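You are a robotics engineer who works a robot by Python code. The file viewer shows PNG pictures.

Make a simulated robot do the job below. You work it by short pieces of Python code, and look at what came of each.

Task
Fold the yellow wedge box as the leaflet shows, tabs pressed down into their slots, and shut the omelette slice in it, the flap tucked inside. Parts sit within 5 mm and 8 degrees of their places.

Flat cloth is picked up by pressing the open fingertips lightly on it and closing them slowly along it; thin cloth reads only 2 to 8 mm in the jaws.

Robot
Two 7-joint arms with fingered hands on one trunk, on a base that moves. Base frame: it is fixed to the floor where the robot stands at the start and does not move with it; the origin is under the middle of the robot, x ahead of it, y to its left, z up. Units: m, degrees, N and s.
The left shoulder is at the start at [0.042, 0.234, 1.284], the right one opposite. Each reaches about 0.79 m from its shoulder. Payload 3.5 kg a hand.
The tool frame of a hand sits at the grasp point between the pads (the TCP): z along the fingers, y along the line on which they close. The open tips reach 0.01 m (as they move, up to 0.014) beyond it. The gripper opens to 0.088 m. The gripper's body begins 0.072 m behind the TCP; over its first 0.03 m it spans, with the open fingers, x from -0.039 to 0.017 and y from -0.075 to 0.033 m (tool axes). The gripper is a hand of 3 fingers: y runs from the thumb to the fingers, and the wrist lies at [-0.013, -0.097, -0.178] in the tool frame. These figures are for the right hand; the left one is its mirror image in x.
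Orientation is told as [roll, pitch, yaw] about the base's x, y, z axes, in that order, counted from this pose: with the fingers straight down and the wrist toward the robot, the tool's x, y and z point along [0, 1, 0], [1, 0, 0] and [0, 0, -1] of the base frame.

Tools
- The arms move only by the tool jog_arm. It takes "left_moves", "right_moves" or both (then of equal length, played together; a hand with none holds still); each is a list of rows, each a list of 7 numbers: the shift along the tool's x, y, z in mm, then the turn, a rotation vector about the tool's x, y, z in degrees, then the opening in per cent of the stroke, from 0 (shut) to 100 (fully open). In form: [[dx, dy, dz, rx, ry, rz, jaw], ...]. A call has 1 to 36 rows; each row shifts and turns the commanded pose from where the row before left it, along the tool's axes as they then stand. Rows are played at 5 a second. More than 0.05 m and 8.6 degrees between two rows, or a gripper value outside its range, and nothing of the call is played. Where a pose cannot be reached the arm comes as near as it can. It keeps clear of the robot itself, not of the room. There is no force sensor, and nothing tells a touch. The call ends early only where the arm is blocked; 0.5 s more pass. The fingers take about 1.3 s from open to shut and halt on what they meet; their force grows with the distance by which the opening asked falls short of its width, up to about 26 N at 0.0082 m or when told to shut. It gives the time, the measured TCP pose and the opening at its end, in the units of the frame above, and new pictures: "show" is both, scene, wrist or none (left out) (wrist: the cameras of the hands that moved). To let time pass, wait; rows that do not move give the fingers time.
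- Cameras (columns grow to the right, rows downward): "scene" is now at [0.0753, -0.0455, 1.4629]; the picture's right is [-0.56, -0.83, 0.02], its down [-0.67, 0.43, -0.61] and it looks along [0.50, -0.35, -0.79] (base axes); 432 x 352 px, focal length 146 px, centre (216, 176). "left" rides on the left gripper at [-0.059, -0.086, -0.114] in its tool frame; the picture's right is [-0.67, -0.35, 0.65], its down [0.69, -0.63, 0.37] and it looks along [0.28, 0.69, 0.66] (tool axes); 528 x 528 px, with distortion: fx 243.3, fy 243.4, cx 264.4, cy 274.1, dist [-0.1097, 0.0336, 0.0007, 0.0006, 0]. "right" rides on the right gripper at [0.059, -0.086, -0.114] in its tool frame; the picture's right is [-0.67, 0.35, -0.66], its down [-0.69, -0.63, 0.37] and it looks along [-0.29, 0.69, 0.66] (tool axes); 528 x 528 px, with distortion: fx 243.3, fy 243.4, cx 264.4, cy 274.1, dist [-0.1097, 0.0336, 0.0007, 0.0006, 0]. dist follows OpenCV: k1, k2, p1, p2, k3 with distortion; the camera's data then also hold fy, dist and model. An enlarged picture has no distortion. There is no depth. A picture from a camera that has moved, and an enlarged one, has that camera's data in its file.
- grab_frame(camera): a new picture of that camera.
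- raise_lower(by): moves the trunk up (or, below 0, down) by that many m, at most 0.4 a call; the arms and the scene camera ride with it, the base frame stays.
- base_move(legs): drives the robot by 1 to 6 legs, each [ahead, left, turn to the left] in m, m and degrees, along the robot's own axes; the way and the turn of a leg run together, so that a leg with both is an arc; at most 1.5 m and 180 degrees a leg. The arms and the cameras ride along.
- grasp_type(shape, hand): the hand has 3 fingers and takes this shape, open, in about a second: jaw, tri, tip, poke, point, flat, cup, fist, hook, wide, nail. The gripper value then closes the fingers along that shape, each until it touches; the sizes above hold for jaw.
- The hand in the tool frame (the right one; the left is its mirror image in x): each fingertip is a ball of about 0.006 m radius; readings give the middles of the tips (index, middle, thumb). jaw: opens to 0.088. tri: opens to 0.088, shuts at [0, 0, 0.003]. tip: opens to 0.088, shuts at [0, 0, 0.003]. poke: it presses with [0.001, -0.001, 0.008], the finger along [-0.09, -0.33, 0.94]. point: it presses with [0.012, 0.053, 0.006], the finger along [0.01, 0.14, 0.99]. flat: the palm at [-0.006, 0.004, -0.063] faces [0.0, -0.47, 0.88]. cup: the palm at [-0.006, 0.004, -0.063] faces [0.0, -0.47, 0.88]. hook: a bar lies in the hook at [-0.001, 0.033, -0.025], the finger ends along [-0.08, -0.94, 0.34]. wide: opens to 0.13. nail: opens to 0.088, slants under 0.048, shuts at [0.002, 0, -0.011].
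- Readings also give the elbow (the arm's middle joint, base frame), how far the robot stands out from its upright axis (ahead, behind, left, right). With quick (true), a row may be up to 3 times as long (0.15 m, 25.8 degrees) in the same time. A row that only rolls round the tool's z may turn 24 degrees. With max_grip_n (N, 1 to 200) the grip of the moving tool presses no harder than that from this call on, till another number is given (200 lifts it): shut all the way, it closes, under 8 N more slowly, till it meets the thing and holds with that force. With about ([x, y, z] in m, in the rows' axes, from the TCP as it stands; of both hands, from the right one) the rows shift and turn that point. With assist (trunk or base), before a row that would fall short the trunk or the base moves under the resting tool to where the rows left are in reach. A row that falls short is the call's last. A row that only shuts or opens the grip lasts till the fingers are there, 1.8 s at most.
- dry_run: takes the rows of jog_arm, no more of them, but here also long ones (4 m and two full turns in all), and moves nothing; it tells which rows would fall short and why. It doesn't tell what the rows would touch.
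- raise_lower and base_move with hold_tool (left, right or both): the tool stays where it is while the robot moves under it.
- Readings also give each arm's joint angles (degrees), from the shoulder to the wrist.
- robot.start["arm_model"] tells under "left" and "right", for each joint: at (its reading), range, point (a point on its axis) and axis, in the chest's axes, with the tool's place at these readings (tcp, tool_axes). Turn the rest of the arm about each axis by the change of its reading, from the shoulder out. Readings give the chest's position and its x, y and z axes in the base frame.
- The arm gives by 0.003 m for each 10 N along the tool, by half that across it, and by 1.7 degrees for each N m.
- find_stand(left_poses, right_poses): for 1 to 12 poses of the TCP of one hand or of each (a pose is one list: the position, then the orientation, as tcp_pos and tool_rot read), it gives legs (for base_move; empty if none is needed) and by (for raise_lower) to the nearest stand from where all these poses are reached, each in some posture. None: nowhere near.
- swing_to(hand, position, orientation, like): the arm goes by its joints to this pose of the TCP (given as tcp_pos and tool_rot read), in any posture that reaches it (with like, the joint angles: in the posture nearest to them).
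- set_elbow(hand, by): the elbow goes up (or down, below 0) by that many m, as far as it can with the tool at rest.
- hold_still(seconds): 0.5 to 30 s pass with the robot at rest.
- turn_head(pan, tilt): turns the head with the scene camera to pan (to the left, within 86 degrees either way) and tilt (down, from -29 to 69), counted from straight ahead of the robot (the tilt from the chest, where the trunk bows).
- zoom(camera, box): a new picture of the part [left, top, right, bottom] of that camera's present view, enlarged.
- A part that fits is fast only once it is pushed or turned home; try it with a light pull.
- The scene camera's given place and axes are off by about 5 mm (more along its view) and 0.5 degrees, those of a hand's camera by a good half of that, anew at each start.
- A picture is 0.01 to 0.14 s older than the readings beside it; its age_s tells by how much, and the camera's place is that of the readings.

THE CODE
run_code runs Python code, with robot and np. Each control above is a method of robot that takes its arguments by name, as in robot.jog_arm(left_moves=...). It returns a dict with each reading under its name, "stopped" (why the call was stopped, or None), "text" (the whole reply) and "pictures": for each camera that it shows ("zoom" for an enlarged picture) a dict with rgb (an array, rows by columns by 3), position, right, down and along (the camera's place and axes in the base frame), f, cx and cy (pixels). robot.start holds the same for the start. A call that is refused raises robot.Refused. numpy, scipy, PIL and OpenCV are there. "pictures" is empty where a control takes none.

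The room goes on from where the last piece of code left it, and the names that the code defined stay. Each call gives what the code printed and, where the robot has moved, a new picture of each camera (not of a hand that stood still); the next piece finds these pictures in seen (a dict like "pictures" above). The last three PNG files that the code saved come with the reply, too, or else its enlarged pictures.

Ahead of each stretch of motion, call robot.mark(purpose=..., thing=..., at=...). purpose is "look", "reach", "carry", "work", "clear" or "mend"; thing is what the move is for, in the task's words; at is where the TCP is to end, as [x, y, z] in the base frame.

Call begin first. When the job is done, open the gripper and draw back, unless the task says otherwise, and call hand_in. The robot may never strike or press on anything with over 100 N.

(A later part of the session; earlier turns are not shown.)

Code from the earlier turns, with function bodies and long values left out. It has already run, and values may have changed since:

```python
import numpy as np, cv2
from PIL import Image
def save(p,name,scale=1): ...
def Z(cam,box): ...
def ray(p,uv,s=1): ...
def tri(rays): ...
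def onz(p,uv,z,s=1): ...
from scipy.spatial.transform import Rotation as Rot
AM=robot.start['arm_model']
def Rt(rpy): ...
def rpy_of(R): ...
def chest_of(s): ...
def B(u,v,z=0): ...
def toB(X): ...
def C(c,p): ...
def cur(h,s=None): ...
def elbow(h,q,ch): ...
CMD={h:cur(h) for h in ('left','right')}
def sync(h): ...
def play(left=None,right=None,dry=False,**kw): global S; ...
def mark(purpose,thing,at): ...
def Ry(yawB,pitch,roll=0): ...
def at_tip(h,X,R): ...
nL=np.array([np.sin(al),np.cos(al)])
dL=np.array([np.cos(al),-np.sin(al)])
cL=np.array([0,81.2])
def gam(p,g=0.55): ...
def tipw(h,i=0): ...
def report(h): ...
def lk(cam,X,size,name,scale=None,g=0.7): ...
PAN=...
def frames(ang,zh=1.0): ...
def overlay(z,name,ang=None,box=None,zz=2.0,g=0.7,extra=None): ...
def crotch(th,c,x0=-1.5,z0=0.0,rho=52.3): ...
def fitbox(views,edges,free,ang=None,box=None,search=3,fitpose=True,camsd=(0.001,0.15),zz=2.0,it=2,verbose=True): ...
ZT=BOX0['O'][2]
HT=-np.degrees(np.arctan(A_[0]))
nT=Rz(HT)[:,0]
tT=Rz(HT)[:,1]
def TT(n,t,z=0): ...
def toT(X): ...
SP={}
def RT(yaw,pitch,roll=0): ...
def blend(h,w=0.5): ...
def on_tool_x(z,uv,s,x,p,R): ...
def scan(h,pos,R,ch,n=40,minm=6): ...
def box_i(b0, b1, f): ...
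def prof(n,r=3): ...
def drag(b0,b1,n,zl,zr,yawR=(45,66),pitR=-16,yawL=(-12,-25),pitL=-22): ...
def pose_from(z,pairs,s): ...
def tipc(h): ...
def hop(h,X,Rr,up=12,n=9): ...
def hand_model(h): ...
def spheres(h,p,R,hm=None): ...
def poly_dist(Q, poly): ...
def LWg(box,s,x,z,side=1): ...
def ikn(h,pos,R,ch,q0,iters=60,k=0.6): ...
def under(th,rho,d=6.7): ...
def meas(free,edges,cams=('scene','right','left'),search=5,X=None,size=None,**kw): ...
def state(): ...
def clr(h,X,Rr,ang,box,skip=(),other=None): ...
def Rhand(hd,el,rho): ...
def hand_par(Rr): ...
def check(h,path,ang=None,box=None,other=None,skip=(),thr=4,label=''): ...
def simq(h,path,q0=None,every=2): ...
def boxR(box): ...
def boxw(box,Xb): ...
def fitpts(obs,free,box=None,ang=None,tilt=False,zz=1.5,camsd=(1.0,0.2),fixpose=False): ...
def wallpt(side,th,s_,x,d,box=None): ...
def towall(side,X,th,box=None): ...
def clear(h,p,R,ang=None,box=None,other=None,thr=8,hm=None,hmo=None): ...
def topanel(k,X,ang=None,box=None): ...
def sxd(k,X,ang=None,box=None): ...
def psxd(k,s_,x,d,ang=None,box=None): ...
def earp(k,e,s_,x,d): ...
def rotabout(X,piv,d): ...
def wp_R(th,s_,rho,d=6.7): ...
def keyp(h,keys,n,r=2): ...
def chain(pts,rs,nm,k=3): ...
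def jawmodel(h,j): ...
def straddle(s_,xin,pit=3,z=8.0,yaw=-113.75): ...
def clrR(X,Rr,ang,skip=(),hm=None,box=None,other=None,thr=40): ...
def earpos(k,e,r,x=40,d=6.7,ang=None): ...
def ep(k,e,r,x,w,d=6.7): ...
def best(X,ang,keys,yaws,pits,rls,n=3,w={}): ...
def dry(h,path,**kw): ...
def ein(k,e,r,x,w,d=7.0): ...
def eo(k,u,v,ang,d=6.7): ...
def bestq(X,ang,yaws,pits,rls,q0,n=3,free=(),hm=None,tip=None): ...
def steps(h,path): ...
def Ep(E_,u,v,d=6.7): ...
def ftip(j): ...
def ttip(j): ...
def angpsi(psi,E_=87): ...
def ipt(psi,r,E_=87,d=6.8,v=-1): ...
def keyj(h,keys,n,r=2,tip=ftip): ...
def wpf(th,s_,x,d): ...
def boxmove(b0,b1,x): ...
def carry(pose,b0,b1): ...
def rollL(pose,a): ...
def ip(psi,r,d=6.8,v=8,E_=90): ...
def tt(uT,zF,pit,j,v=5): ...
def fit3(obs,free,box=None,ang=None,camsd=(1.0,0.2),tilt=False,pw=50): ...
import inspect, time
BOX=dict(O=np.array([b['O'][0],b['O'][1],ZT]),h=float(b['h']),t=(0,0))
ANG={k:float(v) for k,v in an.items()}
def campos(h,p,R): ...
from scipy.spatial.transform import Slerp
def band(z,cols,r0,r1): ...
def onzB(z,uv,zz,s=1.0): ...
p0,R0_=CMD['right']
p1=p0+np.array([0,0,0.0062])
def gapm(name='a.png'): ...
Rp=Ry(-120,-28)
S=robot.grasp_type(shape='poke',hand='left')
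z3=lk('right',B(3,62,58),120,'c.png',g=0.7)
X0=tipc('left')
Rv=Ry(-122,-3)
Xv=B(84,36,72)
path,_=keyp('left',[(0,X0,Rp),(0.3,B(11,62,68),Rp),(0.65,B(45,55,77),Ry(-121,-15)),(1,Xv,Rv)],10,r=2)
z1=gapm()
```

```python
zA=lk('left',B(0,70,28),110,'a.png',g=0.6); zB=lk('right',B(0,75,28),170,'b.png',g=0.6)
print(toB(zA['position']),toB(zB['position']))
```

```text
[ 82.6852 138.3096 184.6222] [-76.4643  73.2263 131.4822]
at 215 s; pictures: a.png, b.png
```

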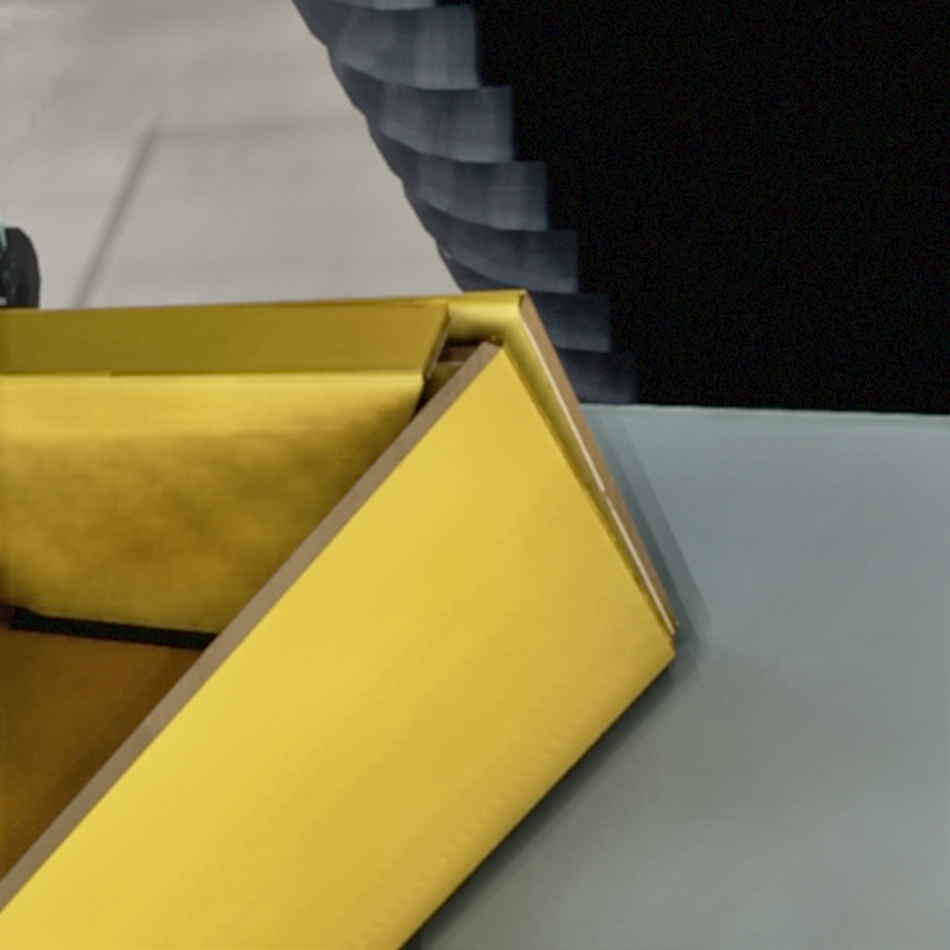

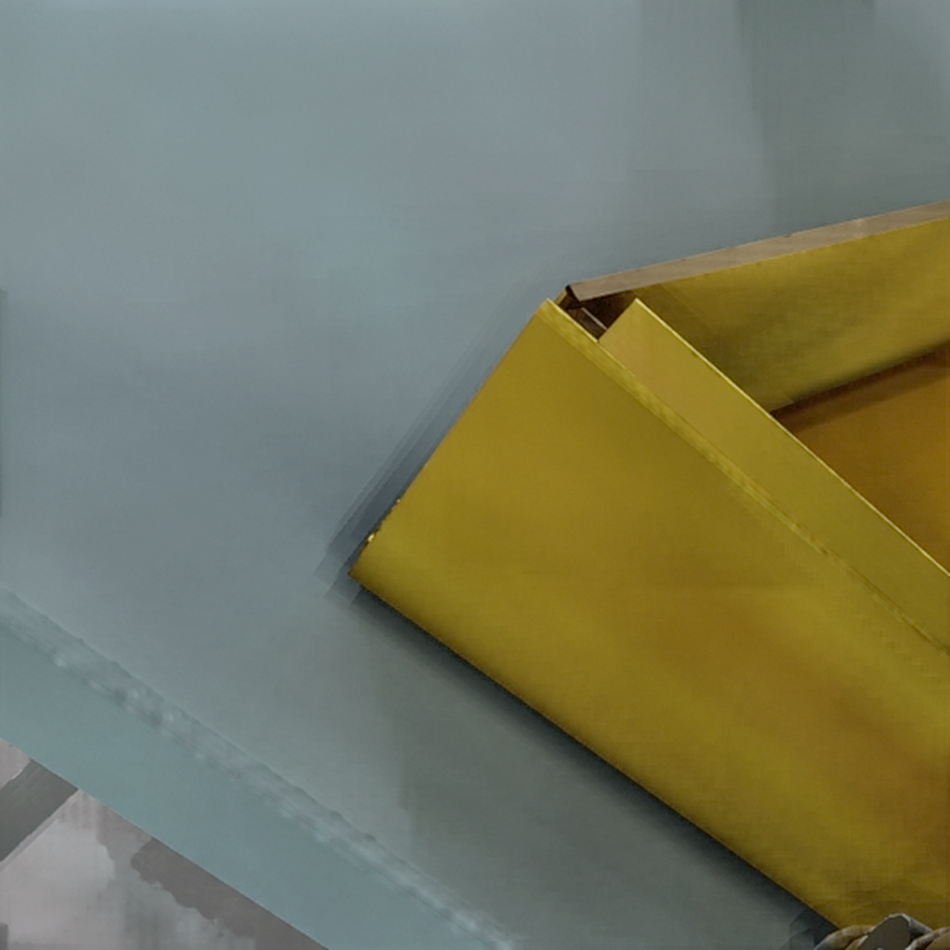

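```python
for nm,a,b_ in [('Etop outer',(526,290),(541,308)),('Etop inner',(519,305),(548,298)),('Ebot outer',(679,626),(348,573)),('strip inner',(426,370),(637,298)),('strip outer',(449,303),(599,340)),('Ltop outer',(502,346),(568,285)),('Ltop inner',(484,341),(578,301))]:
    x,r=tri([ray(zA,a,1.8),ray(zB,b_,1.8)]); print(nm,toB(x).round(2),r)
for nm,a in [('slot corner',(8,628)),('slot front',(190,645)),('tab',(190,630)),('shoulder top',(20,606)),('shoulder bot',(38,614)),('Lbot',(676,652))]:
    print(nm,[toB(onz(zA,a,ZT+zz/1000,1.8)).round(2) for zz in (0,2,4)])
for nm,a in [('shoulder top',(150+378/6,215+268/6)),('shoulder bot',(150+455/6,215+305/6)),('slot corner',(150+322/6,215+367/6))]:
    print(nm,[toB(onz(z1,a,ZT+zz/1000,1)).round(2) for zz in (0,2,4)])
```

```text
Etop outer [-2.93 81.22 53.32] [np.float64(0.0), np.float64(0.0)]
Etop inner [-1.63 81.27 53.4 ] [np.float64(0.1), np.float64(0.1)]
Ebot outer [-1.18 81.24  0.59] [np.float64(0.1), np.float64(0.1)]
strip inner [ 4.26 76.65 54.08] [np.float64(0.0), np.float64(0.0)]
strip outer [-1.77 76.48 53.69] [np.float64(0.1), np.float64(0.1)]
Ltop outer [ 1.47 80.93 52.85] [np.float64(0.2), np.float64(0.2)]
Ltop inner [ 0.96 79.56 52.74] [np.float64(0.2), np.float64(0.2)]
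slot corner [array([ 6.36, 15.33,  0.  ]), array([ 7.19, 16.67,  2.  ]), array([ 8.02, 18.  ,  4.  ])]
slot front [array([ 5.9, 37.3,  0. ]), array([ 6.73, 38.39,  2.  ]), array([ 7.56, 39.49,  4.  ])]
tab [array([ 4.14, 36.69,  0.  ]), array([ 4.99, 37.79,  2.  ]), array([ 5.84, 38.89,  4.  ])]
shoulder top [array([ 3.42, 15.76,  0.  ]), array([ 4.28, 17.08,  2.  ]), array([ 5.14, 18.41,  4.  ])]
shoulder bot [array([ 4.18, 18.39,  0.  ]), array([ 5.04, 19.69,  2.  ]), array([ 5.89, 20.99,  4.  ])]
Lbot [array([ 1.19, 81.35,  0.  ]), array([ 2.07, 81.97,  2.  ]), array([ 2.95, 82.59,  4.  ])]
shoulder top [array([ 3.59, 16.15,  0.  ]), array([ 4.45, 17.47,  2.  ]), array([ 5.3, 18.8,  4. ])]
shoulder bot [array([ 4.41, 18.73,  0.  ]), array([ 5.26, 20.03,  2.  ]), array([ 6.11, 21.32,  4.  ])]
slot corner [array([ 6.6 , 15.66,  0.  ]), array([ 7.42, 16.99,  2.  ]), array([ 8.25, 18.32,  4.  ])]
at 215 s; pictures: none, as the robot has not moved
```

```python
z=Z('scene',[172,66,268,122]); save(np.asarray(z['rgb']),'a.png',3.2)
z=Z('scene',[172,38,268,94]); save(np.asarray(z['rgb']),'b.png',3.2)
sc=C('scene',robot.grab_frame(camera='scene')['pictures']['scene']); save(gam(sc,0.8),'c.png',3)
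print(SP); print({k:toT(np.array(v)).round(0) for k,v in SP.items() if np.size(v)==3})
```

```text
{'tip_top': array([ 0.5757, -0.6716,  0.8508]), 'tip_bot': array([ 0.5785, -0.6738,  0.8131]), 'Lmid': array([ 0.441 , -0.6379,  0.8448]), 'Rmid': array([ 0.4555, -0.7433,  0.8446]), 'Rtop': array([ 0.4688, -0.7374,  0.85  ]), 'Lbot': array([ 0.4399, -0.6373,  0.8197])}
{'tip_top': array([ 414., -541.,   50.]), 'tip_bot': array([ 417., -542.,   12.]), 'Lmid': array([ 275., -535.,   44.]), 'Rmid': array([ 311., -635.,   44.]), 'Rtop': array([ 323., -627.,   49.]), 'Lbot': array([ 274., -535.,   19.])}
at 215 s; pictures: a.png, b.png, c.png
```

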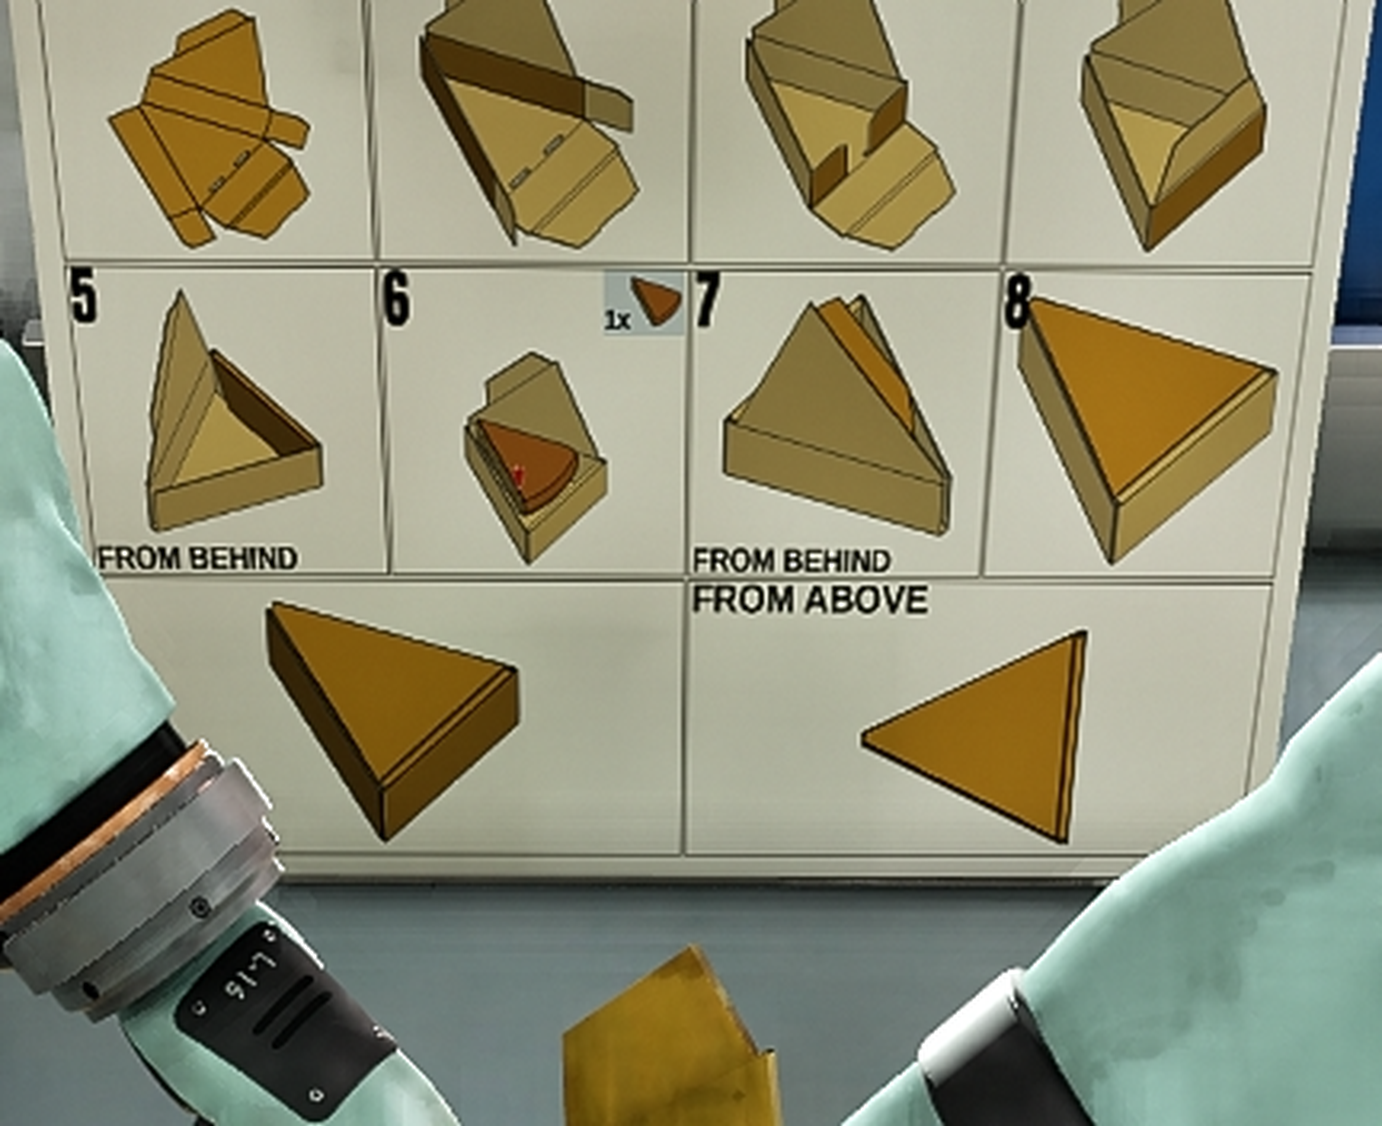

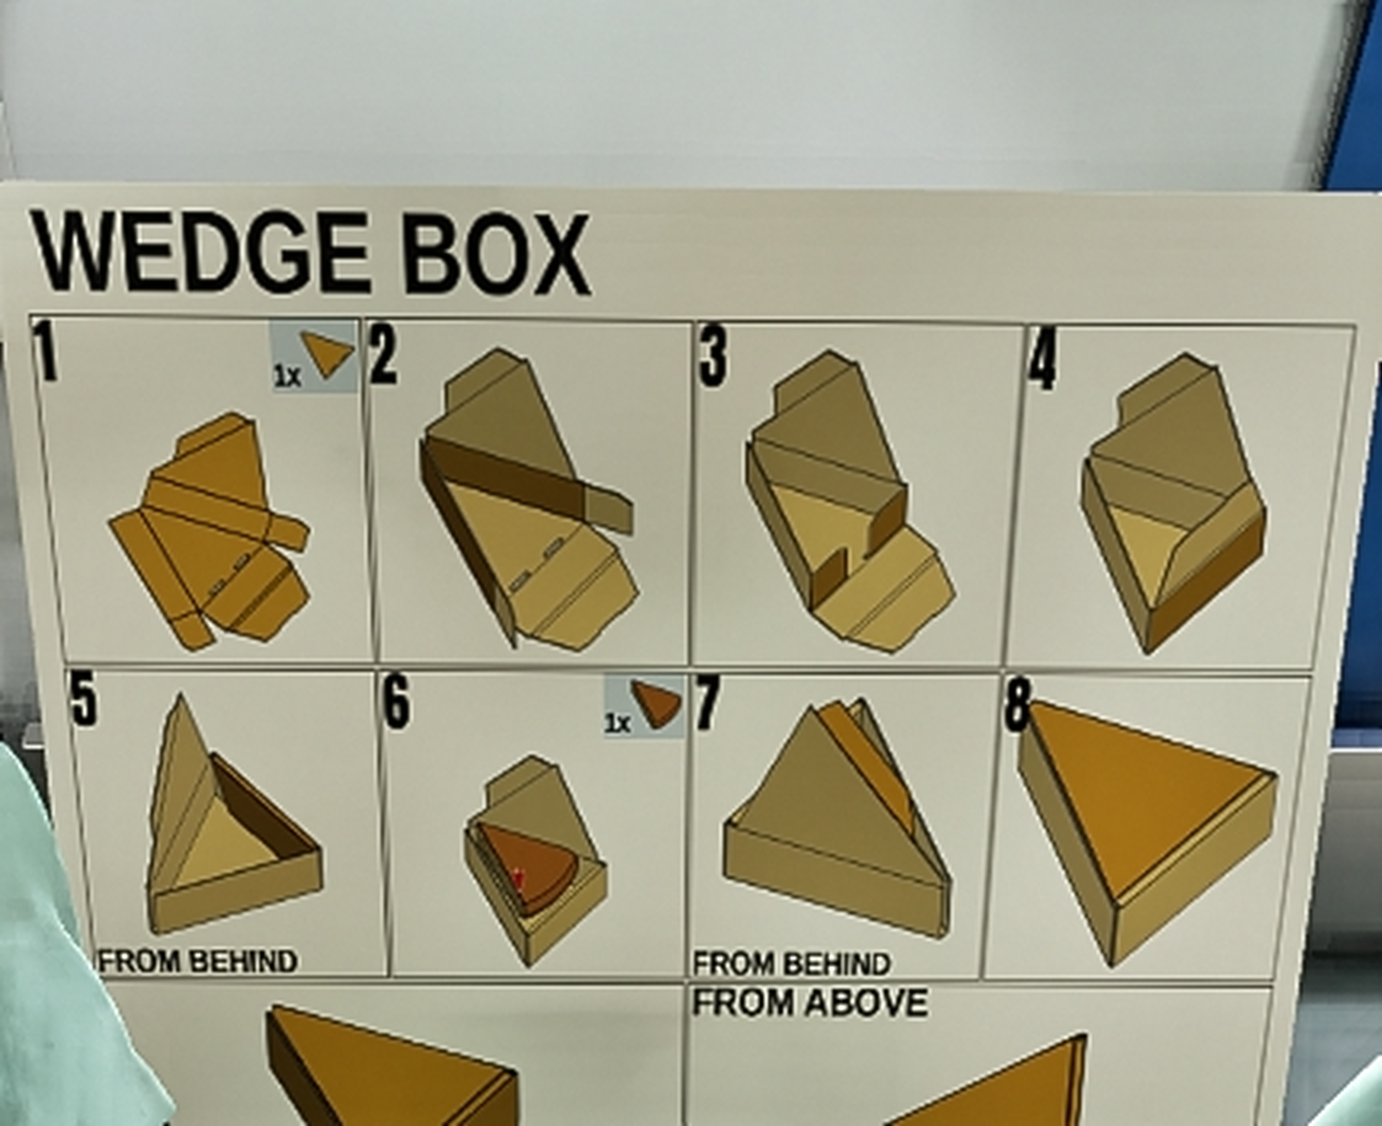

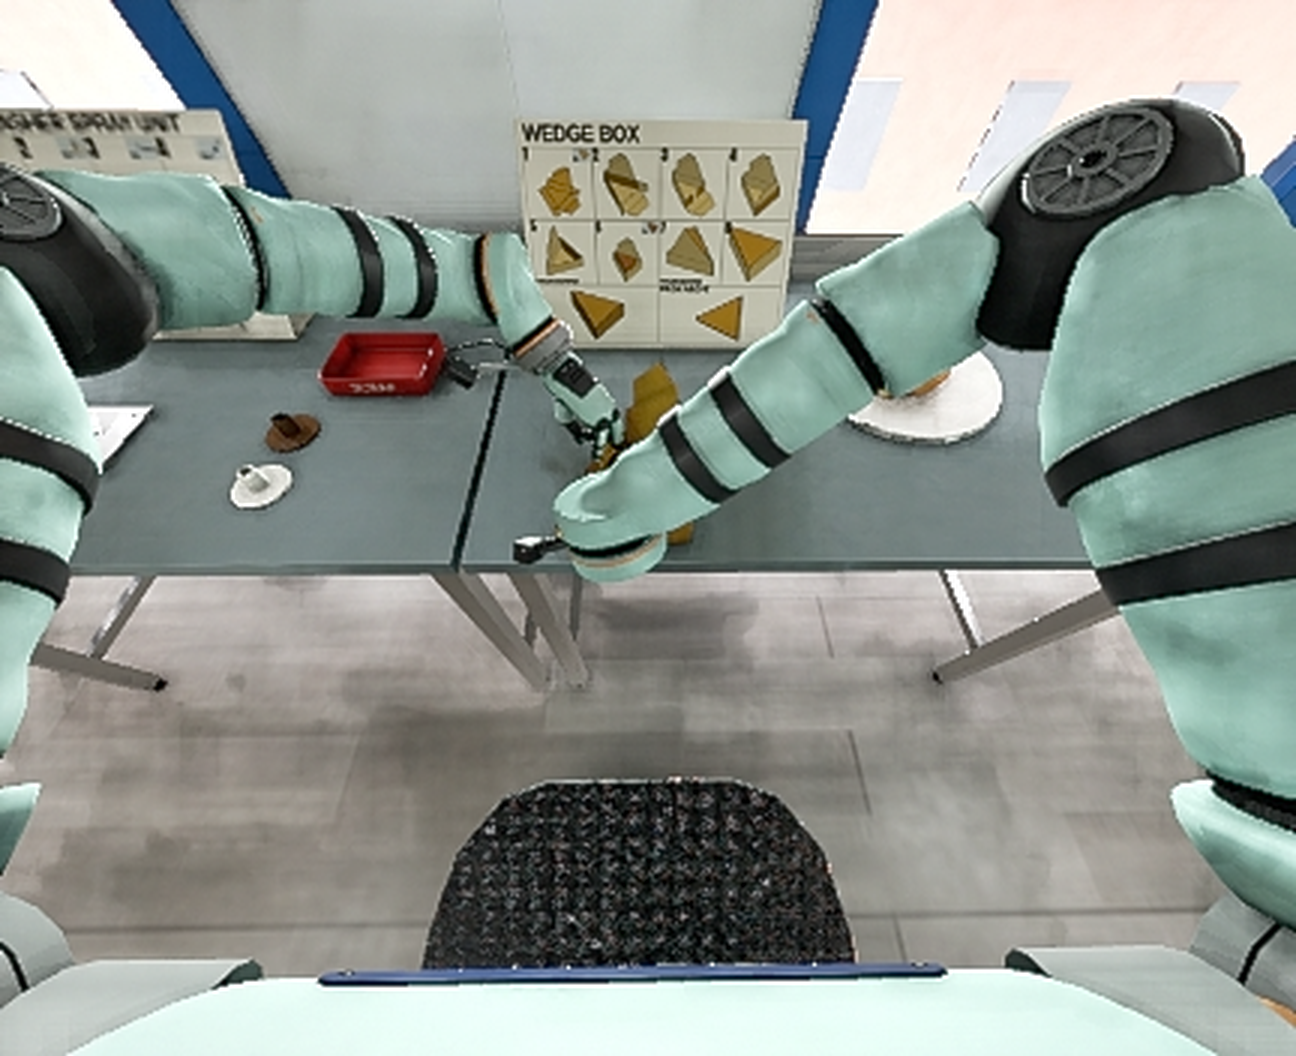

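```python
print(robot.start['stands out'] if 'stands out' in robot.start else [k for k in robot.start])
for nm,uv in [('legA',(580,686)),('legB',(541,689)),('legC',(937,679))]: print(nm,toT(onz(sc,uv,0,3)).round(0))
for zz in (0.15,0.25,0.35,0.5): print(zz,[toT(onz(sc,uv,zz,3)).round(0) for uv in [(640,780),(540,783),(455,860),(425,960),(855,960)]])
print(toT(np.r_[S['robot x, y, heading'][:2],0]), toT(sc['position']))
print({h:np.array(AM[h]['range']).tolist() for h in AM})
```

```text
[0.535, 0.286, 0.336, 0.555]
legA [  41.   20. -801.]
legB [  34.  128. -801.]
legC [  50. -998. -801.]
0.15 [array([-198., -149., -651.]), array([-201.,   73., -651.]), array([-336.,  230., -651.]), array([-485.,  252., -651.]), array([-497., -553., -651.])]
0.25 [array([-203., -150., -551.]), array([-206.,   52., -551.]), array([-328.,  196., -551.]), array([-464.,  216., -551.]), array([-475., -518., -551.])]
0.35 [array([-208., -151., -451.]), array([-210.,   32., -451.]), array([-321.,  161., -451.]), array([-443.,  179., -451.]), array([-453., -483., -451.])]
0.5 [array([-215., -152., -301.]), array([-217.,    1., -301.]), array([-310.,  110., -301.]), array([-412.,  125., -301.]), array([-421., -430., -301.])]
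[-431.7103 -153.2019 -800.5936] [-252.2647 -156.6775  474.3947]
{'left': [[-66.0, 170.0], [-23.0, 147.0], [-147.0, 147.0], [2.0, 144.0], [-164.0, 164.0], [-164.0, 164.0], [-172.0, 172.0]], 'right': [[-66.0, 170.0], [-23.0, 147.0], [-147.0, 147.0], [2.0, 144.0], [-164.0, 164.0], [-164.0, 164.0], [-172.0, 172.0]]}
at 215 s; pictures: none, as the robot has not moved
```

```python
def shiftp(k,du):
    par,a,b_,o=PAN[k]; o=np.array(o,float); return par,a,b_,o
if abs(PAN['S'][1][0]+54.4)<0.01:
    d_=1.7
    par,a,b_,o=PAN['E']; o=np.array(o,float); o[2:,0]+=d_; PAN['E']=(par,a,b_,o)
    for k in ('S','I'):
        par,a,b_,o=PAN[k]; o=np.array(o,float); o[:,0]+=d_; PAN[k]=(par,(a[0]+d_,a[1]),(b_[0]+d_,b_[1]),o)
ANG.update(E=88.3,S=90,I=91.7,L=90.5)
BOX=dict(O=B(-0.4,1.5,0),h=BOX['h'],t=(0,0))
ch0=chest_of(S)
def ch_at(dn,dt,dz=0): return (ch0[0]+nT*dn/1000+tT*dt/1000+[0,0,dz/1000],ch0[1])
def mkbox(n,t,hb): return dict(O=TT(n,t,0),h=hb+HT,t=(0,0))
print('box end-wall pinch, present stand')
for hb in (45,60):
    bx=mkbox(160,-290,hb); print(hb); scan('right',boxw(bx,[1,9,16])[0],RT(hb-2,0),ch0)
for dn,dt in [(170,-137),(170,-60)]:
    ch=ch_at(dn,dt); print('stand',dn,dt)
    print(' slice'); scan('right',TT(327,-573,42),RT(-70,0),ch)
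    print(' place'); bx=mkbox(160,-290,60); scan('right',boxw(bx,[60,0,33])[0],RT(-30,0),ch)
```

```text
box end-wall pinch, present stand
45
     (np.float64(0.91), [51, 35, -25, 94, 78, -89, 23], 50)
     (np.float64(0.98), [63, 50, -49, 94, 83, -67, 27], 49)
     (np.float64(1.06), [81, 58, -77, 95, 86, -47, 30], 48)
     (np.float64(1.12), [97, 59, -100, 95, 88, -32, 31], 47)
     (np.float64(1.14), [103, 57, -108, 95, -105, 26, -162], 10)
     (np.float64(1.21), [122, 45, -141, 94, -9, 1, 134], 6)
60
     (np.float64(0.92), [54, 36, -25, 88, 90, -89, 5], 55)
     (np.float64(1.01), [70, 54, -58, 89, 100, -60, 3], 54)
     (np.float64(1.08), [85, 58, -83, 90, 108, -42, -3], 54)
     (np.float64(1.13), [101, 57, -107, 89, 123, -27, -14], 40)
     (np.float64(0.98), [63, 49, -47, 89, -121, 69, 146], 26)
     (np.float64(1.14), [103, 57, -110, 89, -66, 25, 150], 22)
     (np.float64(1.17), [111, 53, -122, 89, -43, 19, 136], 24)
stand 170 -137
 slice
     (np.float64(1.09), [88, 57, -81, 91, 100, -120, 165], 6)
     (np.float64(1.15), [105, 56, -107, 91, 103, -101, 162], 10)
     (np.float64(0.97), [63, 44, -40, 90, 141, 156, -143], 7)
     (np.float64(1.13), [99, 57, -98, 91, -147, 108, -86], 16)
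     (np.float64(1.19), [115, 52, -122, 90, -126, 89, -73], 24)
 place
     (np.float64(1.0), [85, 13, -72, 99, 152, 157, -127], 6)
stand 170 -60
 slice
     (np.float64(0.94), [53, 44, -23, 89, 78, -149, 149], 14)
     (np.float64(1.01), [63, 57, -46, 90, 87, -134, 153], 18)
     (np.float64(1.13), [95, 66, -95, 91, -148, 102, -91], 16)
 place
     (np.float64(1.13), [106, 30, -97, 113, -156, 115, -79], 7)
     (np.float64(1.24), [134, 19, -124, 113, -122, 74, -50], 22)
at 215 s; pictures: none, as the robot has not moved
```

```python
def lin(a,b_,n):
    sl=Slerp([0,1],Rot.from_matrix(np.array([a[1],b_[1]])))
    return [(a[0]+(b_[0]-a[0])*f,sl(f).as_matrix()) for f in np.arange(1,n+1)/n]
def simc(h,poses,ch,q0,n=12,k=0.3,pr=True):
    q=np.array(q0,float); mm=999; ee=0; j6=999
    for a,b_ in zip(poses[:-1],poses[1:]):
        for w in lin(a,b_,n):
            q,e,m=ikn(h,w[0],w[1],ch,q,iters=12,k=k); mm=min(mm,m); ee=max(ee,e); j6=min(j6,abs(q[5]))
        if pr: print('     ',q.round(0),'min margin',round(mm),'err',round(ee,4),'min|j6|',round(j6),'elbow',toT(elbow(h,q,ch)).round(0)); mm=999; ee=0; j6=999
    return q
def lidp(s_,h_,m_,lam,box=None,thR=None):
    F=frames({'R':ANG['R'] if thR is None else thR,'lid':lam})['lid']; q=cL+s_*dL+(52.2+h_)*nL
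    return boxw(box or BOX,F[0]@np.array([q[0],-q[1],1+m_])+F[1])[0]
for (dn,dt),(n_,t_,hb) in [((160,0),(160,-280,45)),((160,0),(160,-280,55)),((160,-40),(170,-290,55)),((160,0),(150,-260,35))]:
    bx=mkbox(n_,t_,hb); ch=ch_at(dn,dt); print(dn,dt,n_,t_,hb)
    P0=cur('right'); P1=(boxw(bx,[1,9,16])[0],RT(hb-2,0)); P2=(P1[0]+[0,0,0.07],P1[1])
    q=simc('right',[P0,P1,P2],ch0,S['right_joint angles'])
    P2b=(P2[0]+ch[0]-ch0[0],P2[1]); P3=(TT(327,-573,90),RT(-70,0)); P4=(TT(327,-573,42),RT(-70,0))
    P5=(boxw(bx,[60,0,100])[0],RT(hb-90,0)); P6=(boxw(bx,[60,0,33])[0],RT(hb-90,0))
    P7=(lidp(62,108,0,0,bx),RT(hb-66,0)); P8=(lidp(62,108,0,72,bx),RT(hb-66,-47)); P9=(lidp(62,108,-6,92,bx),RT(hb-66,-10))
    q=simc('right',[P2b,P3,P4,P5,P6,P7,P8,P9],ch,q)
```

```text
160 0 160 -280 45
      [ 123.   43. -141.   94. -109.   -1. -123.] min margin 6 err 0.0 min|j6| 1 elbow [ -60. -456.  412.]
      [ 137.   42. -147.   97. -142.   -9.  -78.] min margin 0 err 0.0276 min|j6| 2 elbow [ -86. -435.  473.]
      [ 119.   68. -128.   86. -123.   80.  -89.] min margin 0 err 0.0552 min|j6| 2 elbow [  44. -569.  406.]
      [ 107.   68. -117.   85. -131.   82.  -87.] min margin 21 err 0.0 min|j6| 81 elbow [  51. -579.  364.]
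      [ 124.   39. -107.  115. -132.  105.  -69.] min margin 26 err 0.0 min|j6| 84 elbow [ 102. -424.  424.]
      [ 118.   34. -112.  112. -136.   99.  -61.] min margin 28 err 0.0 min|j6| 99 elbow [ 117. -406.  386.]
      [ 131.   57. -111.  119. -130.   85.  -92.] min margin 25 err 0.0 min|j6| 85 elbow [  57. -501.  463.]
      [ 143.   -7. -133.  131. -152.  123.  -32.] min margin 5 err 0.0 min|j6| 88 elbow [  26. -187.  418.]
      [ 138.   24. -128.  135. -145.   87.  -41.] min margin 9 err 0.0 min|j6| 87 elbow [  77. -333.  467.]
160 0 160 -280 55
      [ 125.   39. -147.   90. -122.  -15. -107.] min margin 0 err 0.0123 min|j6| 4 elbow [ -58. -437.  418.]
      [ 134.   44. -147.   94. -150.  -17.  -76.] min margin 0 err 0.0068 min|j6| 14 elbow [ -83. -449.  462.]
      [ 119.   68. -128.   86. -123.   80.  -89.] min margin 0 err 0.0795 min|j6| 3 elbow [  44. -568.  407.]
      [ 107.   68. -118.   85. -131.   82.  -87.] min margin 20 err 0.0 min|j6| 81 elbow [  51. -579.  364.]
      [ 125.   41. -107.  119. -135.  100.  -72.] min margin 24 err 0.0 min|j6| 84 elbow [  99. -430.  429.]
      [ 119.   35. -114.  116. -140.   94.  -62.] min margin 24 err 0.0 min|j6| 94 elbow [ 115. -408.  393.]
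      [ 131.   57. -111.  120. -130.   78.  -97.] min margin 23 err 0.0 min|j6| 78 elbow [  56. -504.  464.]
      [ 147.  -14. -138.  137. -157.  117.  -20.] min margin 0 err 0.0049 min|j6| 80 elbow [  -1. -161.  415.]
      [ 144.   20. -135.  140. -153.   77.  -32.] min margin 3 err 0.0 min|j6| 77 elbow [  58. -311.  488.]
160 -40 170 -290 55
      [ 124.   39. -147.   88. -127.  -17. -102.] min margin 0 err 0.0181 min|j6| 7 elbow [ -57. -439.  414.]
      [ 133.   44. -147.   91. -152.  -20.  -74.] min margin 0 err 0.0058 min|j6| 16 elbow [ -81. -453.  457.]
      [ 121.   63. -129.   88. -122.   82.  -85.] min margin 0 err 0.0877 min|j6| 2 elbow [  57. -588.  414.]
      [ 109.   64. -118.   87. -131.   85.  -83.] min margin 19 err 0.0 min|j6| 83 elbow [  65. -601.  369.]
      [ 125.   35. -106.  113. -133.  100.  -72.] min margin 27 err 0.0 min|j6| 87 elbow [ 103. -441.  426.]
      [ 119.   30. -112.  110. -137.   94.  -64.] min margin 27 err 0.0 min|j6| 94 elbow [ 117. -422.  388.]
      [ 131.   51. -109.  115. -129.   79.  -97.] min margin 27 err 0.0 min|j6| 79 elbow [  69. -516.  461.]
      [ 147.  -12. -135.  132. -156.  117.  -28.] min margin 1 err 0.0 min|j6| 81 elbow [   4. -207.  421.]
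      [ 142.   20. -130.  134. -148.   78.  -39.] min margin 8 err 0.0 min|j6| 78 elbow [  64. -350.  478.]
160 0 150 -260 35
      [ 115.   49. -124.   99. -130.   24. -114.] min margin 16 err 0.0 min|j6| 24 elbow [ -60. -488.  383.]
      [ 121.   55. -119.  102. -112.   30. -134.] min margin 23 err 0.0 min|j6| 24 elbow [ -80. -507.  416.]
      [ 114.   70. -120.   86. -128.   85.  -92.] min margin 26 err 0.0 min|j6| 35 elbow [  41. -580.  393.]
      [ 105.   68. -115.   85. -133.   83.  -88.] min margin 28 err 0.0 min|j6| 83 elbow [  50. -582.  360.]
      [ 123.   35. -105.  109. -130.  111.  -65.] min margin 27 err 0.0 min|j6| 86 elbow [ 107. -404.  416.]
      [ 117.   30. -110.  107. -133.  105.  -58.] min margin 31 err 0.0 min|j6| 105 elbow [ 120. -388.  376.]
      [ 131.   53. -109.  118. -130.   94.  -86.] min margin 26 err 0.0 min|j6| 94 elbow [  65. -483.  464.]
      [ 141.   -7. -127.  121. -144.  128.  -43.] min margin 15 err 0.0 min|j6| 96 elbow [  31. -189.  413.]
      [ 132.   22. -118.  128. -139.   99.  -47.] min margin 16 err 0.0 min|j6| 99 elbow [  92. -330.  440.]
at 215 s; pictures: none, as the robot has not moved
```

```python
def lidax(lam,box):
    Rb=boxR(box); d=Rb@np.array([np.cos(np.radians(23.75)),np.sin(np.radians(23.75)),0]); m=np.cross([0,0,1],d); z_=np.array([0,0,1.])
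    c,s_=np.cos(np.radians(lam)),np.sin(np.radians(lam))
    return d,c*z_+s_*m,c*m-s_*z_
def Rpinch(lam,phi,box,tw=0):
    d,eh,en=lidax(lam,box); y=-en; z_=-np.cos(np.radians(phi))*eh+np.sin(np.radians(phi))*d; R_=np.c_[np.cross(y,z_),y,z_]
    return R_@Rot.from_euler('z',tw,degrees=True).as_matrix()
bx=mkbox(150,-260,36); ch=ch_at(160,0); q6=[117,30,-110,107,-133,105,-58]
P6=(boxw(bx,[60,0,33])[0],RT(36-90,0))
for phi in (0,20,35,50):
    for tw in (0,-15):
        print(phi,tw)
        P7=(lidp(58,100,0,0,bx),Rpinch(-5,phi,bx,0)); P8=(lidp(58,100,0,72,bx),Rpinch(47,phi,bx,tw))
        print('    ',np.round(np.array(rpy_of(P7[1]))-[0,0,HT]),np.round(np.array(rpy_of(P8[1]))-[0,0,HT]))
        simc('right',[P6,P7,P8],ch,q6)
```

```text
0 0
     [ -0.   5. -30.] [ -0. -47. -30.]
      [ 129.   55. -107.  117. -126.   91.  -90.] min margin 27 err 0.0 min|j6| 91 elbow [  66. -496.  453.]
      [ 140.   -6. -129.  122. -146.  127.  -42.] min margin 14 err 0.0 min|j6| 94 elbow [  35. -193.  412.]
0 -15
     [ -0.   5. -30.] [-16. -45.  -9.]
      [ 129.   55. -107.  117. -126.   91.  -90.] min margin 27 err 0.0 min|j6| 91 elbow [  66. -496.  453.]
      [ 143.   -7. -131.  128. -151.  122.  -47.] min margin 11 err 0.0 min|j6| 93 elbow [  25. -187.  421.]
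20 0
     [ 20.   5. -30.] [ 20. -47. -30.]
      [ 124.   66. -106.  128. -138.   78.  -68.] min margin 16 err 0.0 min|j6| 78 elbow [  43. -552.  434.]
      [ 146.  -15. -136.  132. -153.  119.  -11.] min margin 0 err 0.0059 min|j6| 82 elbow [   2. -159.  406.]
20 -15
     [ 20.   5. -30.] [  3. -50.  -8.]
      [ 124.   66. -106.  128. -138.   78.  -68.] min margin 16 err 0.0 min|j6| 78 elbow [  43. -552.  434.]
      [ 150.  -21. -140.  135. -157.  115.  -13.] min margin 0 err 0.0124 min|j6| 82 elbow [ -26. -136.  398.]
35 0
     [ 35.   5. -30.] [ 35. -47. -30.]
      [ 119.   73. -107.  135. -152.   69.  -50.] min margin 9 err 0.0 min|j6| 69 elbow [  26. -583.  417.]
      [ 145.  -23. -145.  135. -163.  122.    9.] min margin 0 err 0.0737 min|j6| 75 elbow [ -16. -136.  378.]
35 -15
     [ 35.   5. -30.] [ 19. -54.  -9.]
      [ 119.   73. -107.  135. -152.   69.  -50.] min margin 9 err 0.0 min|j6| 69 elbow [  26. -583.  417.]
      [ 146.  -23. -147.  137. -164.  126.    2.] min margin 0 err 0.0865 min|j6| 75 elbow [ -16. -137.  379.]
50 0
     [ 50.   5. -30.] [ 50. -47. -30.]
      [ 107.   78. -102.  140. -164.   66.  -33.] min margin 0 err 0.037 min|j6| 66 elbow [  12. -612.  381.]
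      [ 141.  -23. -147.  135. -164.  131.   24.] min margin 0 err 0.1774 min|j6| 74 elbow [  -4. -141.  363.]
50 -15
     [ 50.   5. -30.] [ 36. -57. -12.]
      [ 107.   78. -102.  140. -164.   66.  -33.] min margin 0 err 0.037 min|j6| 66 elbow [  12. -612.  381.]
      [ 140.  -23. -147.  135. -164.  135.   17.] min margin 0 err 0.1905 min|j6| 74 elbow [  -1. -142.  359.]
at 215 s; pictures: none, as the robot has not moved
```

```python
def RB(bx,yaw,pit=0,rol=0): return Rt([rol,pit,yaw+bx['h']])
for (dn,dt),(n_,t_,hb) in [((160,-20),(95,-220,42)),((150,-40),(100,-235,40)),((160,0),(100,-215,40))]:
    bx=mkbox(n_,t_,hb); ch=ch_at(dn,dt); print(dn,dt,n_,t_,hb)
    P0=cur('right'); P1=(boxw(bx,[1,9,16])[0],RT(hb-2,0)); P2=(P1[0]+[0,0,0.07],RT(hb-10,0))
    q=simc('right',[P0,P1,P2],ch0,S['right_joint angles'])
    P2b=(P2[0]+ch[0]-ch0[0],P2[1]); P3=(TT(327,-573,90),RT(-70,0)); P4=(TT(327,-573,42),RT(-70,0))
    P5=(boxw(bx,[60,0,100])[0],RT(hb-90,0)); P6=(boxw(bx,[60,0,33])[0],RT(hb-90,0))
    P7=(boxw(bx,[10,-68,35])[0],RB(bx,-40,0,20))
    q=simc('right',[P2b,P3,P4,P5,P6,P7],ch,q)
    print('   left')
    L0=(cur('left')[0]+tT*0.1,cur('left')[1]); L1=(lidp(92,100,0,0,bx),RB(bx,-171,0)); L2=(lidp(88,95,12,0,bx),RB(bx,-137,-12)); L3=(lidp(95,95,0,70,bx),RB(bx,-112,-38)); L4=(lidp(95,100,0,90,bx),RB(bx,-112,-25))
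    simc('left',[L0,L1,L2,L3,L4],ch,S['left_joint angles'])
```

```text
160 -20 95 -220 42
      [ 115.   48. -121.  109. -143.   29. -107.] min margin 13 err 0.0 min|j6| 29 elbow [ -59. -483.  385.]
      [ 121.   54. -114.  114. -131.   41. -116.] min margin 22 err 0.0 min|j6| 30 elbow [ -77. -500.  417.]
      [ 114.   68. -118.   87. -130.   88.  -90.] min margin 24 err 0.0 min|j6| 47 elbow [  46. -594.  392.]
      [ 106.   66. -114.   86. -134.   85.  -86.] min margin 29 err 0.0 min|j6| 85 elbow [  56. -595.  360.]
      [ 126.   25. -100.  112. -128.  114.  -60.] min margin 26 err 0.0 min|j6| 89 elbow [ 104. -365.  417.]
      [ 120.   19. -106.  109. -131.  107.  -53.] min margin 32 err 0.0 min|j6| 107 elbow [ 114. -346.  377.]
      [ 112.   60. -120.  140. -164.   65.  -58.] min margin 0 err 0.0542 min|j6| 65 elbow [  74. -564.  378.]
   left
      [ 124.   39. -107.   84.  -41.   71.   74.] min margin 21 err 0.0 min|j6| 54 elbow [104.  94. 420.]
      [ 121.   53. -108.  107.  -31.   30.  110.] min margin 37 err 0.0 min|j6| 30 elbow [ 85. 169. 418.]
      [ 82.  70. -95. 138. -33. -24. 118.] min margin 6 err 0.0 min|j6| 0 elbow [ 33. 283. 284.]
      [  97.   65. -110.  138.  -12.  -29.  108.] min margin 6 err 0.0 min|j6| 24 elbow [ 63. 249. 326.]
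150 -40 100 -235 40
      [ 115.   50. -121.  109. -143.   29. -107.] min margin 12 err 0.0 min|j6| 29 elbow [ -62. -493.  385.]
      [ 120.   56. -114.  114. -131.   42. -116.] min margin 22 err 0.0 min|j6| 31 elbow [ -81. -510.  416.]
      [ 114.   65. -118.   85. -129.   89.  -90.] min margin 25 err 0.0 min|j6| 47 elbow [  48. -600.  390.]
      [ 106.   63. -114.   84. -133.   87.  -86.] min margin 30 err 0.0 min|j6| 87 elbow [  58. -600.  358.]
      [ 125.   24. -101.  108. -127.  113.  -62.] min margin 28 err 0.0 min|j6| 90 elbow [  95. -382.  415.]
      [ 119.   19. -106.  105. -130.  107.  -55.] min margin 34 err 0.0 min|j6| 107 elbow [ 104. -365.  374.]
      [ 112.   59. -119.  137. -164.   64.  -58.] min margin 0 err 0.0449 min|j6| 64 elbow [  68. -577.  378.]
   left
      [ 122.   37. -107.   79.  -42.   77.   69.] min margin 21 err 0.0 min|j6| 58 elbow [ 98.  65. 413.]
      [ 119.   53. -105.  102.  -32.   36.  105.] min margin 41 err 0.0 min|j6| 36 elbow [ 80. 147. 408.]
      [ 75.  71. -85. 134. -31. -13. 109.] min margin 10 err 0.0 min|j6| 0 elbow [ 12. 271. 265.]
      [  96.   66. -107.  134.  -13.  -20.  103.] min margin 10 err 0.0 min|j6| 14 elbow [ 47. 237. 323.]
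160 0 100 -215 40
      [ 115.   47. -121.  108. -143.   31. -106.] min margin 13 err 0.0 min|j6| 31 elbow [ -56. -476.  384.]
      [ 121.   52. -114.  113. -131.   43. -114.] min margin 23 err 0.0 min|j6| 32 elbow [ -74. -492.  417.]
      [ 113.   70. -119.   86. -129.   86.  -92.] min margin 25 err 0.0 min|j6| 48 elbow [  40. -582.  390.]
      [ 105.   68. -114.   85. -133.   84.  -88.] min margin 29 err 0.0 min|j6| 84 elbow [  50. -583.  359.]
      [ 125.   27. -101.  113. -129.  114.  -60.] min margin 25 err 0.0 min|j6| 87 elbow [ 106. -360.  417.]
      [ 119.   22. -107.  110. -132.  108.  -52.] min margin 31 err 0.0 min|j6| 108 elbow [ 116. -341.  377.]
      [ 110.   64. -120.  140. -164.   64.  -60.] min margin 0 err 0.0552 min|j6| 64 elbow [  63. -560.  375.]
   left
      [ 123.   35. -107.   79.  -40.   74.   71.] min margin 22 err 0.0 min|j6| 51 elbow [109.  92. 415.]
      [ 120.   50. -106.  103.  -30.   32.  108.] min margin 41 err 0.0 min|j6| 32 elbow [ 93. 172. 414.]
      [ 82.  67. -93. 135. -30. -21. 114.] min margin 9 err 0.0 min|j6| 2 elbow [ 44. 292. 277.]
      [  98.   62. -109.  135.  -11.  -26.  107.] min margin 9 err 0.0 min|j6| 21 elbow [ 73. 256. 325.]
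at 215 s; pictures: none, as the robot has not moved
```

```python
def marg(h,poses,ch,q0,n=5):
    q=np.array(q0,float); out=[]
    for a,b_ in zip(poses[:-1],poses[1:]):
        mm=999
        for w in lin(a,b_,n):
            q,e,m=ikn(h,w[0],w[1],ch,q,iters=14,k=0.5); mm=min(mm,m,abs(q[5])-5,q[1]+5,q[3]-15,-e*1000 if e>0.002 else 999)
        out.append(round(mm))
    return out,q
res=[]; t0=time.time()
for dn in (70,110):
  for dt in (0,-60):
    ch=ch_at(dn,dt); P3=(TT(327,-573,90),RT(-70,0)); P4=(TT(327,-573,42),RT(-70,0))
    for n_,t_,hb in [(100,-215,40),(100,-215,25),(120,-260,25),(120,-260,10),(120,-260,35)]:
        bx=mkbox(n_,t_,hb)
        P0=cur('right'); P1=(boxw(bx,[1,9,16])[0],RT(hb-2,0)); P2=(P1[0]+[0,0,0.07],RT(hb-10,0))
        m0,q=marg('right',[P0,P1,P2],ch0,S['right_joint angles'])
        P2b=(P2[0]+ch[0]-ch0[0],P2[1])
        P5=(boxw(bx,[60,0,100])[0],RT(hb-90,0)); P6=(boxw(bx,[60,0,33])[0],RT(hb-90,0)); P7=(boxw(bx,[10,-68,35])[0],RB(bx,-45,0,12))
        m1,q=marg('right',[P2b,P3,P4,P5,P6,P7],ch,q)
        L0=(cur('left')[0]+tT*0.1,cur('left')[1]); L1=(lidp(92,100,0,0,bx),RB(bx,-171,0)); L2=(lidp(88,95,12,0,bx),RB(bx,-137,-12)); L3=(lidp(95,95,0,70,bx),RB(bx,-116,-35)); L4=(lidp(95,100,0,90,bx),RB(bx,-116,-25))
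        m2,q2=marg('left',[L0,L1,L2,L3,L4],ch,S['left_joint angles'])
        print(dn,dt,n_,t_,hb,m0,m1,m2,q2.round(0))
print(time.time()-t0)
```

```text
70 0 100 -215 40 [13, 24] [29, 33, 32, 27, 8] [25, 30, 0, -5] [  95.   60. -101.  114.  -20.    0.  103.]
70 0 100 -215 25 [15, 19] [28, 33, 30, 26, 7] [-13, -259, -368, -378] [  84.   11. -141.    2.  -91.  164.  -65.]
70 0 120 -260 25 [14, 21] [29, 33, 34, 33, 7] [-41, -32, 29, 25] [ 90.  47. -88.  91. -37.  30.  97.]
70 0 120 -260 10 [16, 19] [29, 33, 34, 32, 9] [-63, -58, -4, 42] [ 90.  37. -84.  72. -41.  58.  77.]
70 0 120 -260 35 [13, 26] [31, 33, 33, 33, 8] [-25, -315, -421, -431] [  76.    5. -139.    2.  -87.  164.  -69.]
70 -60 100 -215 40 [13, 24] [29, 32, 21, 17, 11] [28, 40, 10, 5] [ 89.  70. -96. 116. -20.  10.  94.]
70 -60 100 -215 25 [15, 19] [28, 32, 19, 15, 12] [15, 24, 36, 31] [ 87.  64. -91. 101. -27.  36.  81.]
70 -60 120 -260 25 [14, 21] [29, 33, 27, 23, 11] [-24, -242, -350, -362] [  81.   10. -138.    2.  -89.  164.  -63.]
70 -60 120 -260 10 [16, 19] [29, 32, 25, 22, 14] [-44, -39, 25, 50] [ 88.  46. -84.  76. -40.  62.  72.]
70 -60 120 -260 35 [13, 26] [31, 33, 28, 24, 11] [-6, -292, -402, -410] [  84.   15. -142.    2.  -91.  164.  -65.]
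110 0 100 -215 40 [13, 24] [27, 32, 29, 28, 2] [28, 37, -2, -1] [  97.   61. -104.  123.  -18.   -8.  104.]
110 0 100 -215 25 [15, 19] [26, 31, 31, 27, 3] [21, 26, 21, 15] [ 92.  58. -96. 110. -25.  20.  91.]
110 0 120 -260 25 [14, 21] [27, 32, 31, 35, 1] [-16, -285, -390, -399] [  82.    5. -141.    2.  -90.  164.  -66.]
110 0 120 -260 10 [16, 19] [28, 31, 33, 35, 5] [-38, -148, -314, -331] [  81.   -3. -136.    2.  -88.  164.  -59.]
110 0 120 -260 35 [13, 26] [29, 32, 30, 32, 2] [12, 20, 0, -5] [  98.   52. -101.  112.  -22.    0.  106.]
110 -60 100 -215 40 [13, 24] [27, 31, 22, 17, 6] [26, 41, 4, -2] [ 89.  73. -99. 125. -19.   3.  95.]
110 -60 100 -215 25 [15, 19] [27, 31, 21, 17, 9] [26, 37, 29, 23] [ 88.  68. -94. 111. -25.  28.  82.]
110 -60 120 -260 25 [14, 21] [28, 32, 29, 24, 6] [17, 24, 26, 21] [ 90.  59. -94. 105. -27.  26.  88.]
110 -60 120 -260 10 [16, 19] [28, 31, 28, 24, 11] [-14, -6, 37, 48] [ 87.  51. -86.  89. -39.  53.  77.]
110 -60 120 -260 35 [13, 26] [28, 32, 29, 25, 5] [26, 33, 9, 3] [ 93.  63. -98. 115. -22.   8.  97.]
20.00058889389038
at 215 s; pictures: none, as the robot has not moved
```

```python
sync('right'); pR,RR_=CMD['right']
BT=mkbox(100,-215,26)
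print(toT(BOX['O']).round(1),BOX['h']-HT, toB(pR))
n=12; fs=prof(n,3)
loc=toB(pR); yaw0=rpy_of(RR_)[2]
pE=boxw(BT,[1.7,loc[1],loc[2]])[0]; RE_=Rt([0,0,BT['h']])
sl=Slerp([0,1],Rot.from_matrix(np.array([RR_,RE_])))
pr=[(pR,RR_,0.0)]+[(pR+(pE-pR)*f+[0,0,0.003*min(1,4*f,4*(1-f)+0.1)],sl(min(f,1)).as_matrix(),0.0) for f in fs]
pL,RL=CMD['left']; pLE=TT(160,45,110); RLE=RT(-135,-5); sl2=Slerp([0,1],Rot.from_matrix(np.array([RL,RLE])))
pl=[(pL,RL,100.0)]+[(pL+(pLE-pL)*f,sl2(min(f,1)).as_matrix(),100.0) for f in fs]
bxs=[BOX]+[dict(O=BOX['O']+(BT['O']-BOX['O'])*f,h=BOX['h']+(BT['h']-BOX['h'])*f,t=(0,0)) for f in fs]
print([clear('left',w[0],w[1],box=bb,other=r_[:2],hmo=jawmodel('right',0),thr=12) for w,bb,r_ in zip(pl,bxs,pr)])
print(steps('right',pr),steps('left',pl),dry('right',pr),dry('left',pl))
```

```text
[  27.5 -136.     0. ] 1.692087596648097 [ 2.4367  7.8704 14.8064]
[{}, {}, {}, {}, {}, {}, {}, {}, {}, {}, {}, {}, {}]
(np.float64(11.7), np.float64(3.3)) (np.float64(17.7), np.float64(1.6)) every row is in reach every row is in reach
at 215 s; pictures: scene
```

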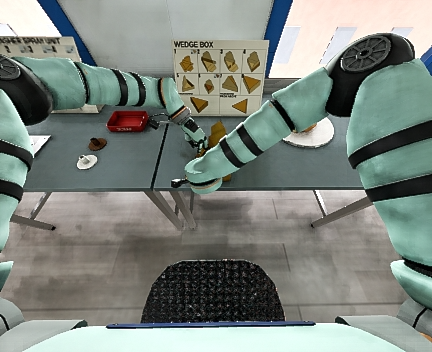

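```python
CMD['right']=(p1,R0_); pR,RR_=CMD['right']; loc=toB(pR)
pE=boxw(BT,[loc[0],loc[1],loc[2]])[0]; sl=Slerp([0,1],Rot.from_matrix(np.array([RR_,RE_])))
pr=[(pR,RR_,0.0)]+[(pR+(pE-pR)*f+[0,0,0.003*min(1,4*f,4*(1-f)+0.2)],sl(min(f,1)).as_matrix(),0.0) for f in fs]
mark('carry','yellow wedge box',pE)
play(right=pr[:1],max_grip_n=10)
play(left=pl[1:],right=pr[1:])
BOX=dict(BT)
zs=lk('scene',B(60,0,40),150,'s.png'); zr=lk('right',B(40,20,30),400,'r.png'); overlay(zr,'r.png'); zl=lk('left',B(60,0,40),260,'l.png'); overlay(zl,'l.png')
```

```text
t=215.8 right: tcpB [ 2.3  7.9 14.7] err [ 1.2 -2.  -1. ] roterr [ 0.4  0.1 -0.1] tipB [ 9.6 11.9 10.9] tips [[4.8, 6.9, 3.5], [-9.6, 8.8, 3.6], [0.6, -6.7, 2.2]] open 0.0048
    q [120.4, 23.3, -113.0, 110.6, -144.1, 78.7, -72.2] elbow [0.1624, -0.3916, 1.1857]
t=219.3 left: tcpB [134.7 176.6 110.7] err [-3.1 -0.4  0.7] roterr [ 0.2  0.1 -0.1] tipB [134.2 178.9 107.1] tips [[-1.8, 0.5, 3.2], [8.5, -3.6, -40.8], [-5.7, -3.0, -33.9]] open 0.0
    q [108.0, 38.6, -121.9, 34.8, -56.2, 126.0, 8.3] elbow [0.2672, 0.0827, 1.1406]
t=219.3 right: tcpB [ 67.  -72.4  15. ] err [-0.1 -0.8 -1.3] roterr [ 0.4  0.  -0.3] tipB [ 70.9 -64.3  11.7] tips [[5.9, 7.0, 3.1], [-10.5, 9.8, 2.9], [0.6, -6.7, 2.2]] open 0.0039
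    q [116.4, 44.3, -120.3, 109.5, -147.5, 42.1, -94.6] elbow [0.1309, -0.505, 1.186]
at 219 s; pictures: scene, right, left, s.png, r.png, l.png
```

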